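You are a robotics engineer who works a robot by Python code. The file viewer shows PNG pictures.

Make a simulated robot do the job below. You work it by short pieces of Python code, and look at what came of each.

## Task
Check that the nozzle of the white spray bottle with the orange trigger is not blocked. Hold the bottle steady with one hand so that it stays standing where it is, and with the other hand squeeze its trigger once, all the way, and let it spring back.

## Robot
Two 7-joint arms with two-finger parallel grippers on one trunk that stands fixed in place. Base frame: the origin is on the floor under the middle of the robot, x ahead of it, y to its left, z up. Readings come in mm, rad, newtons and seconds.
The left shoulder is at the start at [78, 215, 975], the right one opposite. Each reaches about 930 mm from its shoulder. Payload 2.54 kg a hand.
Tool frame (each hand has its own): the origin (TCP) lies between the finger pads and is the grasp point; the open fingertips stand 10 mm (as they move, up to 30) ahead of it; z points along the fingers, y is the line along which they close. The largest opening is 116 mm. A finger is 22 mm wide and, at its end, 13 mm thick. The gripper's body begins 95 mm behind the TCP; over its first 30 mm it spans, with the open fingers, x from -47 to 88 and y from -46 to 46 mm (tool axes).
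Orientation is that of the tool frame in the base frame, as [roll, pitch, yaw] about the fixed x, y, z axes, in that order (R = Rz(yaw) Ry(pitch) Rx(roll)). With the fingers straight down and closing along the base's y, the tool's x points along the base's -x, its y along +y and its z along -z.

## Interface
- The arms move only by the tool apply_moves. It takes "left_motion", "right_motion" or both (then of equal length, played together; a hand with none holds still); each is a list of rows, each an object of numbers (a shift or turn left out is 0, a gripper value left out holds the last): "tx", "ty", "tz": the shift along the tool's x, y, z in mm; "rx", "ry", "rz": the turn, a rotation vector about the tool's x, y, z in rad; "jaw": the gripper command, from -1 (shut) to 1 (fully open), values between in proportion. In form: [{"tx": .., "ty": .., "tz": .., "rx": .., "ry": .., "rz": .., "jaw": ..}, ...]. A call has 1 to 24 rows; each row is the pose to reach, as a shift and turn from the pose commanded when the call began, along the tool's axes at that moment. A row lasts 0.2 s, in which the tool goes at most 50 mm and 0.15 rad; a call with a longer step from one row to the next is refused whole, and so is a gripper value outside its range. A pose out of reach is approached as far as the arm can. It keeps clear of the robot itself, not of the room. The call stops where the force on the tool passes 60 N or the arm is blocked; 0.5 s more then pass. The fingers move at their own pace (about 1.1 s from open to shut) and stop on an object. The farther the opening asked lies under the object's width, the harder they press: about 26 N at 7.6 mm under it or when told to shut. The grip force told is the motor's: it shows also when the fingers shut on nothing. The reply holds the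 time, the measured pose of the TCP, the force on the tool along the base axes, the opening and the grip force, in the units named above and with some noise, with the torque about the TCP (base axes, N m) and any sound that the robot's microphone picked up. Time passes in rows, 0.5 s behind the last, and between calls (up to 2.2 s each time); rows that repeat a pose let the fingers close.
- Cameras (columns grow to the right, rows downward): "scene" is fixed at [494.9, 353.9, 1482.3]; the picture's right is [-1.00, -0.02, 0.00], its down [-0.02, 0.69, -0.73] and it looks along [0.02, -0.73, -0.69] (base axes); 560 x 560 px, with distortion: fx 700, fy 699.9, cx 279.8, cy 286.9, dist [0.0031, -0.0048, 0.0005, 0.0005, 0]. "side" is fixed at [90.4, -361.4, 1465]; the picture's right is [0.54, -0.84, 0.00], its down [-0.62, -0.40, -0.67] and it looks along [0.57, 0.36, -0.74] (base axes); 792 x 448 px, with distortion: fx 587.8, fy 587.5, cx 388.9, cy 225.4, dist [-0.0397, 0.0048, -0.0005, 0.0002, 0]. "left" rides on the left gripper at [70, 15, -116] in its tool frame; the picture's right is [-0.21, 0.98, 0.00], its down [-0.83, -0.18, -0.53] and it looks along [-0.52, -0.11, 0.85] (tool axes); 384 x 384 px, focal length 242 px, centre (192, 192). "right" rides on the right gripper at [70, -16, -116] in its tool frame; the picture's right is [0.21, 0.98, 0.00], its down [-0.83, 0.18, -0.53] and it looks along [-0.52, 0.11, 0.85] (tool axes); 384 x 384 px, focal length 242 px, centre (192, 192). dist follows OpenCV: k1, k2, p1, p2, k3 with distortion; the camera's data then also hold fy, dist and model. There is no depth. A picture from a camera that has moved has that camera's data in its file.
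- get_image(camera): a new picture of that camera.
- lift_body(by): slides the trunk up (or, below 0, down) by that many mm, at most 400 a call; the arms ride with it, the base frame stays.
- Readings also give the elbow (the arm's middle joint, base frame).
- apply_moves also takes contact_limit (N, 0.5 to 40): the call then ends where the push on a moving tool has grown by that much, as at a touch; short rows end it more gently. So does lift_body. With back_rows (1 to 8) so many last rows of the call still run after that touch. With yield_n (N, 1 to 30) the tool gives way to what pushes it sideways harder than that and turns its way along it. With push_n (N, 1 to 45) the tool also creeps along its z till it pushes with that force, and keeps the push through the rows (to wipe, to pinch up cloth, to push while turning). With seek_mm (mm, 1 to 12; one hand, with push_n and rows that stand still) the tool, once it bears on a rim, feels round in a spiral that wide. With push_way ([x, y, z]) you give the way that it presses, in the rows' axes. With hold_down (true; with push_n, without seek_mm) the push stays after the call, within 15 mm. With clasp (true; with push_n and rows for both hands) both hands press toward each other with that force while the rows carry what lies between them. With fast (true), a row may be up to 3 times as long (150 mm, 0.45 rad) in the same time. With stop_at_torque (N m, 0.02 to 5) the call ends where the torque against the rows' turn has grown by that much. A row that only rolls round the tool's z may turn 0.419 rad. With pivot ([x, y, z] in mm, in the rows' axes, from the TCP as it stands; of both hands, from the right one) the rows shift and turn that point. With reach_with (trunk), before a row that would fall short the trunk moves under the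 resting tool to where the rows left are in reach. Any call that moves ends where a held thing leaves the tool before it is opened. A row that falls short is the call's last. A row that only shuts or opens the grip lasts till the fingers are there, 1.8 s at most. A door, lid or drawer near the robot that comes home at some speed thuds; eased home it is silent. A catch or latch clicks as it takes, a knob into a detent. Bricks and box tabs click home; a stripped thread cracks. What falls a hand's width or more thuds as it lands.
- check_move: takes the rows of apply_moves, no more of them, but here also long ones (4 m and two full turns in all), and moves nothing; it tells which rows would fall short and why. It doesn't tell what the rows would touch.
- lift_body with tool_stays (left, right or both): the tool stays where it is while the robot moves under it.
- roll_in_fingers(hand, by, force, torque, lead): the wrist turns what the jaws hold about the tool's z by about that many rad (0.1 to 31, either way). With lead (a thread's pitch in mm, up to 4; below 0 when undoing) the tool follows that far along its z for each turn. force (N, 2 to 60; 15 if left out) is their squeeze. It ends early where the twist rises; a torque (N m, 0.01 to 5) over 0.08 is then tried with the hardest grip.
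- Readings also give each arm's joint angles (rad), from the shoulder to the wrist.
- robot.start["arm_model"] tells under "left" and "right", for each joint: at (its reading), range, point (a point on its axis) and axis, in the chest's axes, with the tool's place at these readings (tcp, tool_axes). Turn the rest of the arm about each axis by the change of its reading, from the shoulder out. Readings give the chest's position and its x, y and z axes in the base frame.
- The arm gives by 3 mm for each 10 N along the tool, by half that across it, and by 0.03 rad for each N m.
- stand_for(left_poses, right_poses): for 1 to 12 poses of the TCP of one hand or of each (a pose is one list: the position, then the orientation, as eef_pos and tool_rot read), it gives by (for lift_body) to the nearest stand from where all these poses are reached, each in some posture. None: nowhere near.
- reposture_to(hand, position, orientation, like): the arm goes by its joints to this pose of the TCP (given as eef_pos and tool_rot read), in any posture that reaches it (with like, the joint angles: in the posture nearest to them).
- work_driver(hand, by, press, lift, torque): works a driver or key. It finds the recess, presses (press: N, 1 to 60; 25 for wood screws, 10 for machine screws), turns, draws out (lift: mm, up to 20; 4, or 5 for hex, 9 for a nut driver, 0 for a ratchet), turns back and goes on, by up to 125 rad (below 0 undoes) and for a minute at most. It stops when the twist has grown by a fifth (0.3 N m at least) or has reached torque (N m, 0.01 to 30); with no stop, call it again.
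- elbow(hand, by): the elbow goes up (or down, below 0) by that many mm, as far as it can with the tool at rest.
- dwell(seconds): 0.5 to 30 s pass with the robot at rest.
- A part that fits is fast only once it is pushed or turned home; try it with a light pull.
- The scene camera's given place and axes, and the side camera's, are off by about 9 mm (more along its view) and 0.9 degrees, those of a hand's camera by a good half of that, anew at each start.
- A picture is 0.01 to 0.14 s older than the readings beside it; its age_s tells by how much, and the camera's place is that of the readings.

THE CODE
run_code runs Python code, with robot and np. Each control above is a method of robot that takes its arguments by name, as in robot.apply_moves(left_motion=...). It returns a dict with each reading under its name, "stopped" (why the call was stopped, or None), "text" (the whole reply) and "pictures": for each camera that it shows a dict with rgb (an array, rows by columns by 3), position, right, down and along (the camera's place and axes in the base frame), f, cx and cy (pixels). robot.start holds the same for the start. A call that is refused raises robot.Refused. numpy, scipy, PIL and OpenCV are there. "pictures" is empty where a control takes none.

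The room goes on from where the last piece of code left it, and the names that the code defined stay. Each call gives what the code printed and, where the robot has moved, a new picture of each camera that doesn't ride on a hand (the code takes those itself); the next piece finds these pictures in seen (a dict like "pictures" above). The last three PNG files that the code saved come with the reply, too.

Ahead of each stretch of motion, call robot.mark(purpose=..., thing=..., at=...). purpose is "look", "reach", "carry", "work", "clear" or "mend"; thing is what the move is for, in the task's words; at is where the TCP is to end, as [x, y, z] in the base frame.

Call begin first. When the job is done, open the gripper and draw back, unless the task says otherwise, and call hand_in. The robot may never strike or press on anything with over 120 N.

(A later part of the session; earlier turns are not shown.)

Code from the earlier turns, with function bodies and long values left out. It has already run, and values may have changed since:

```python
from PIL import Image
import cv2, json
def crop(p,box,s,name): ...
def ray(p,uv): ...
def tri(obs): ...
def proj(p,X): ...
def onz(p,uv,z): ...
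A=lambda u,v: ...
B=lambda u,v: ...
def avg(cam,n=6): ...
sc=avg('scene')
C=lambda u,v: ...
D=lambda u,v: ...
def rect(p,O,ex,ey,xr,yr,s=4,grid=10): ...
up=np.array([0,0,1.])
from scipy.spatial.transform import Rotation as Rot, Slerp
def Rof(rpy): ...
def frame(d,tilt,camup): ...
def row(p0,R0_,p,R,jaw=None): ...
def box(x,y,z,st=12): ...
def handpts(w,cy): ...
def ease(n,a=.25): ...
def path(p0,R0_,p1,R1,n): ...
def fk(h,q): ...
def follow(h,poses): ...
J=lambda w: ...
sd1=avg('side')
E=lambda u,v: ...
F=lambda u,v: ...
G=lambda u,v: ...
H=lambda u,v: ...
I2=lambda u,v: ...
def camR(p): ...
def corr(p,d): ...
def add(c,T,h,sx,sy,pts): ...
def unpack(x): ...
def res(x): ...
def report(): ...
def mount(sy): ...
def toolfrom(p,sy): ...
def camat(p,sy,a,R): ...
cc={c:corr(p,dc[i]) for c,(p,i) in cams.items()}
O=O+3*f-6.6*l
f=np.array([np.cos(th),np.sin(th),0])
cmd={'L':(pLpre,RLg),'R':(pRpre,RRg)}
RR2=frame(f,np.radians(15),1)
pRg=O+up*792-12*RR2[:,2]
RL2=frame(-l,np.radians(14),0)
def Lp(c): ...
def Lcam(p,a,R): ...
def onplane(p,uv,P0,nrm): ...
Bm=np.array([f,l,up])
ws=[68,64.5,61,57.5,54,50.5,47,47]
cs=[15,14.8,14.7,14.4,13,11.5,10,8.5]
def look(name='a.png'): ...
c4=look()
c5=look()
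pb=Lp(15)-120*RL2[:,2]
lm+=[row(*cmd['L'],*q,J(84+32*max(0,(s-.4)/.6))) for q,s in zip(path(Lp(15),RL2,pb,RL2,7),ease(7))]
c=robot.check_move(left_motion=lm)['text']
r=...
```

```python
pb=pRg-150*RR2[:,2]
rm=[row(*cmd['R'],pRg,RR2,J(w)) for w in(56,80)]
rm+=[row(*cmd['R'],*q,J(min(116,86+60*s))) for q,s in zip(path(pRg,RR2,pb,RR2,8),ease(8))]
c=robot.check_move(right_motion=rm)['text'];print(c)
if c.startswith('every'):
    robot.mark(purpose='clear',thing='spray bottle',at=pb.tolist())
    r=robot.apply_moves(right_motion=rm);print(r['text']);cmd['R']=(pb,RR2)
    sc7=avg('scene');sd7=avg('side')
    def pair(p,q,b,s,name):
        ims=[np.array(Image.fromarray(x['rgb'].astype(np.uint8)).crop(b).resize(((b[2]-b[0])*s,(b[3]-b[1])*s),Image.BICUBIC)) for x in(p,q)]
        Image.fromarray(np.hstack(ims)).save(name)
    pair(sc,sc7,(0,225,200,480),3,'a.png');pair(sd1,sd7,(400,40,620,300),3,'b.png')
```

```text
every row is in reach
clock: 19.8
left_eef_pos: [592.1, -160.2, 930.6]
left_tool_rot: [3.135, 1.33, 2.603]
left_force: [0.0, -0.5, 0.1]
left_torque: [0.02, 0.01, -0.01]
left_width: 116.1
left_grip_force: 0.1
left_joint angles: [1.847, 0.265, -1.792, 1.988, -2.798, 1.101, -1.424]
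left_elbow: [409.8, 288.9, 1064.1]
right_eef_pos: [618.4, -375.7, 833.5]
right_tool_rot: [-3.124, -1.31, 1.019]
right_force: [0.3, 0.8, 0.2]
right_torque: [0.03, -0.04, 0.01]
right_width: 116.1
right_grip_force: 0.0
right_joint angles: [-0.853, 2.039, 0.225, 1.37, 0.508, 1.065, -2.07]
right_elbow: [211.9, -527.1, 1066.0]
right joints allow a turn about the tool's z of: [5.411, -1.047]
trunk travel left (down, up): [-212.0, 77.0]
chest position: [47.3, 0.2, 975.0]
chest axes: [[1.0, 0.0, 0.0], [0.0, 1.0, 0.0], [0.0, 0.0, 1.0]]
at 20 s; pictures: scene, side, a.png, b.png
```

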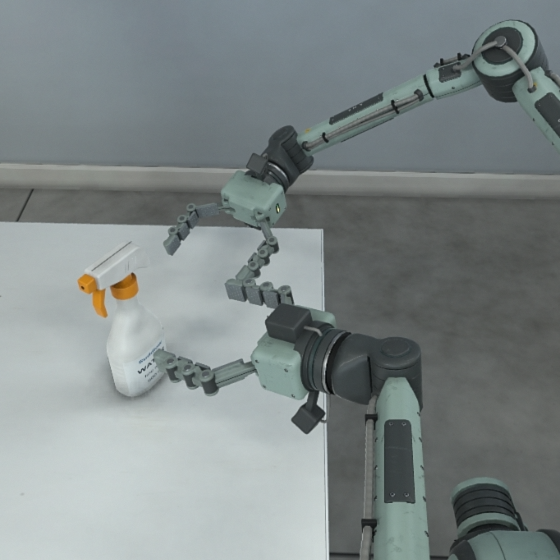

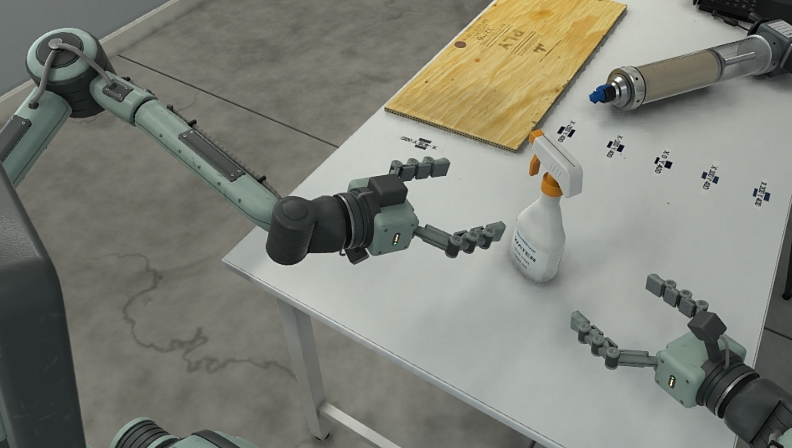

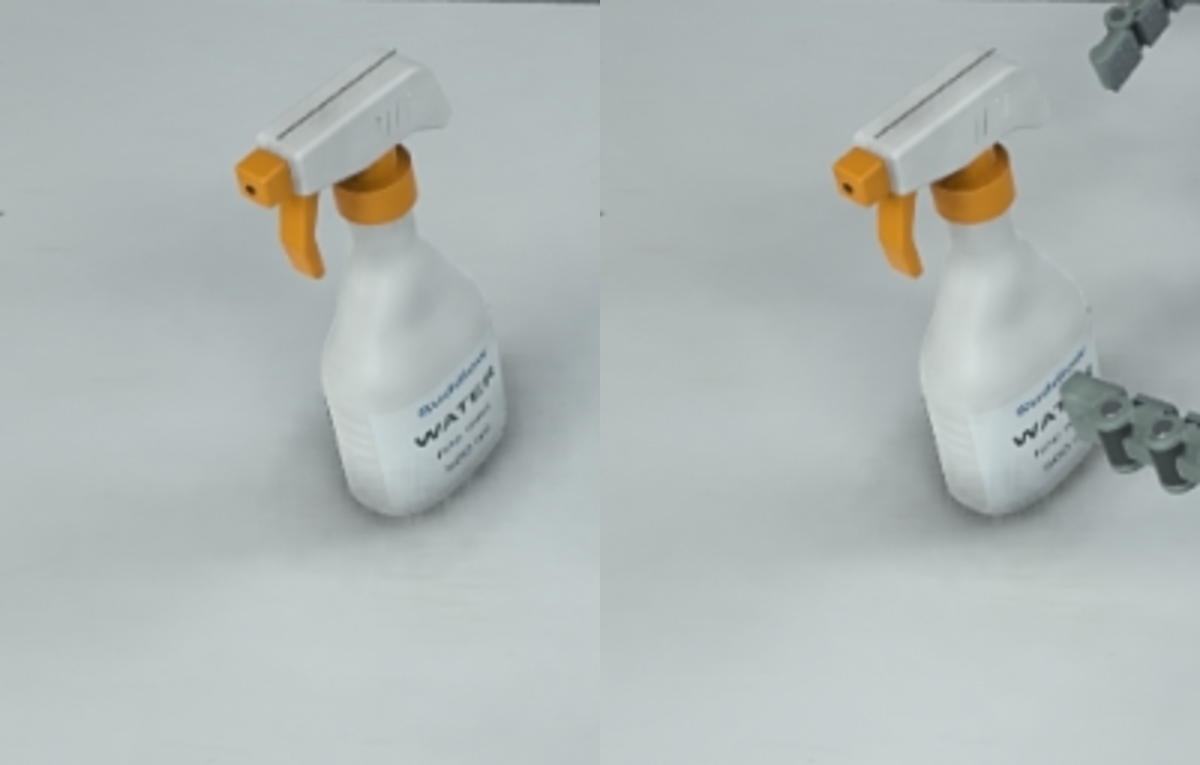

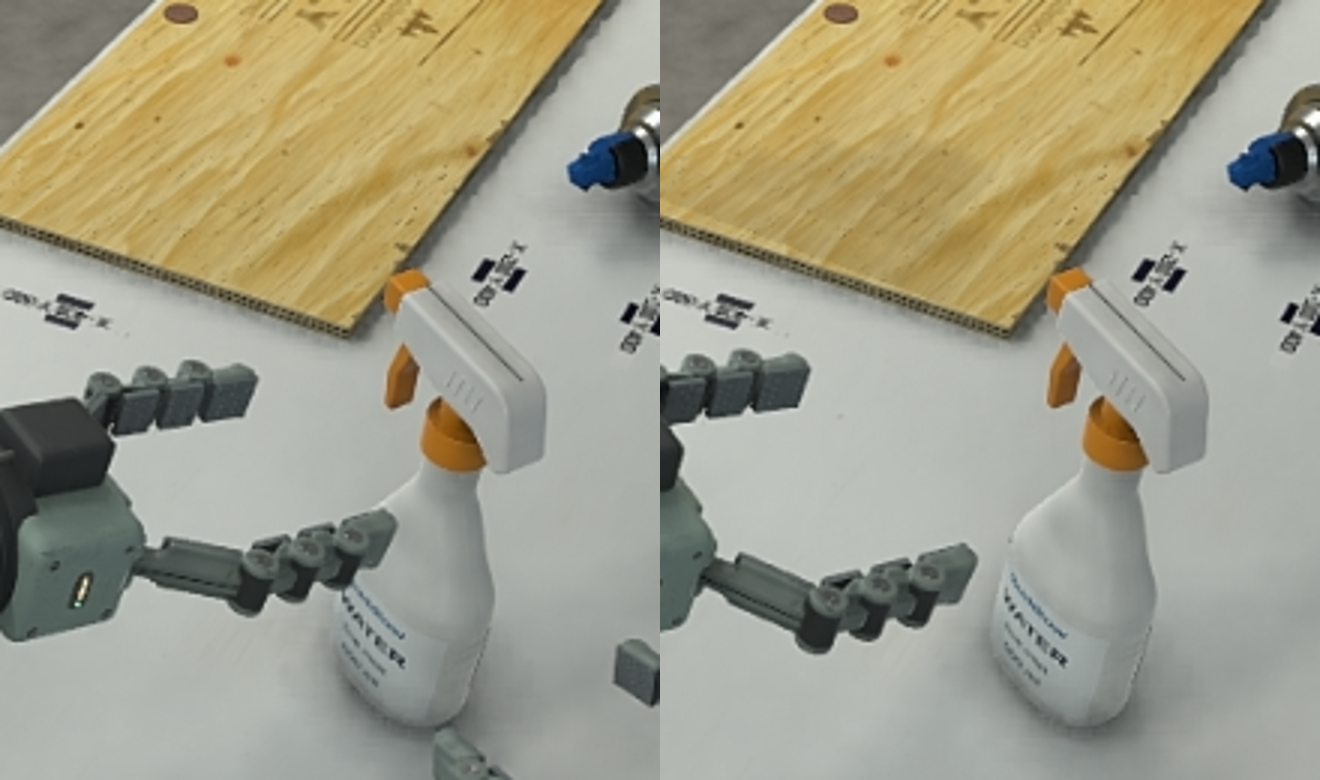

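```python
a=cv2.GaussianBlur(sd1['rgb'].mean(2),(0,0),2);b=cv2.GaussianBlur(sd7['rgb'].mean(2),(0,0),2)
q=b/a;q/=np.median(q)
Image.fromarray(np.clip(128+(q-1)*900,0,255).astype(np.uint8)).save('a.png')
print(Bm@(onz(cc['sd'],(472,108),750)-O))
```

```text
[ 369.6  -125.17  750.  ]
at 20 s; pictures: a.png
```

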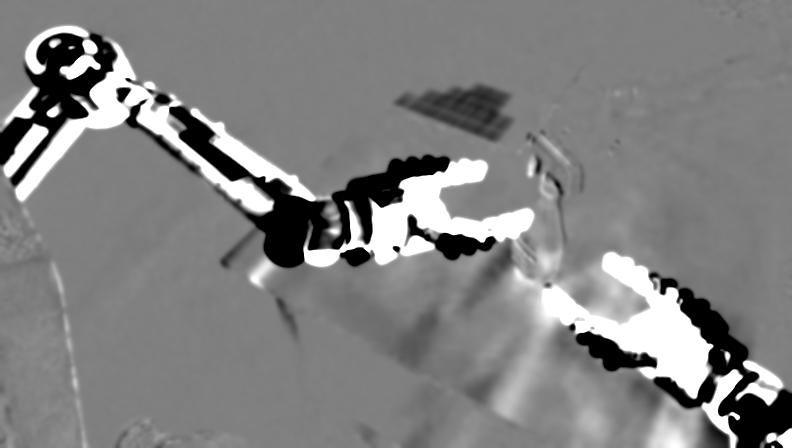

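Request:
hand_in()

```text
Handed in.
```

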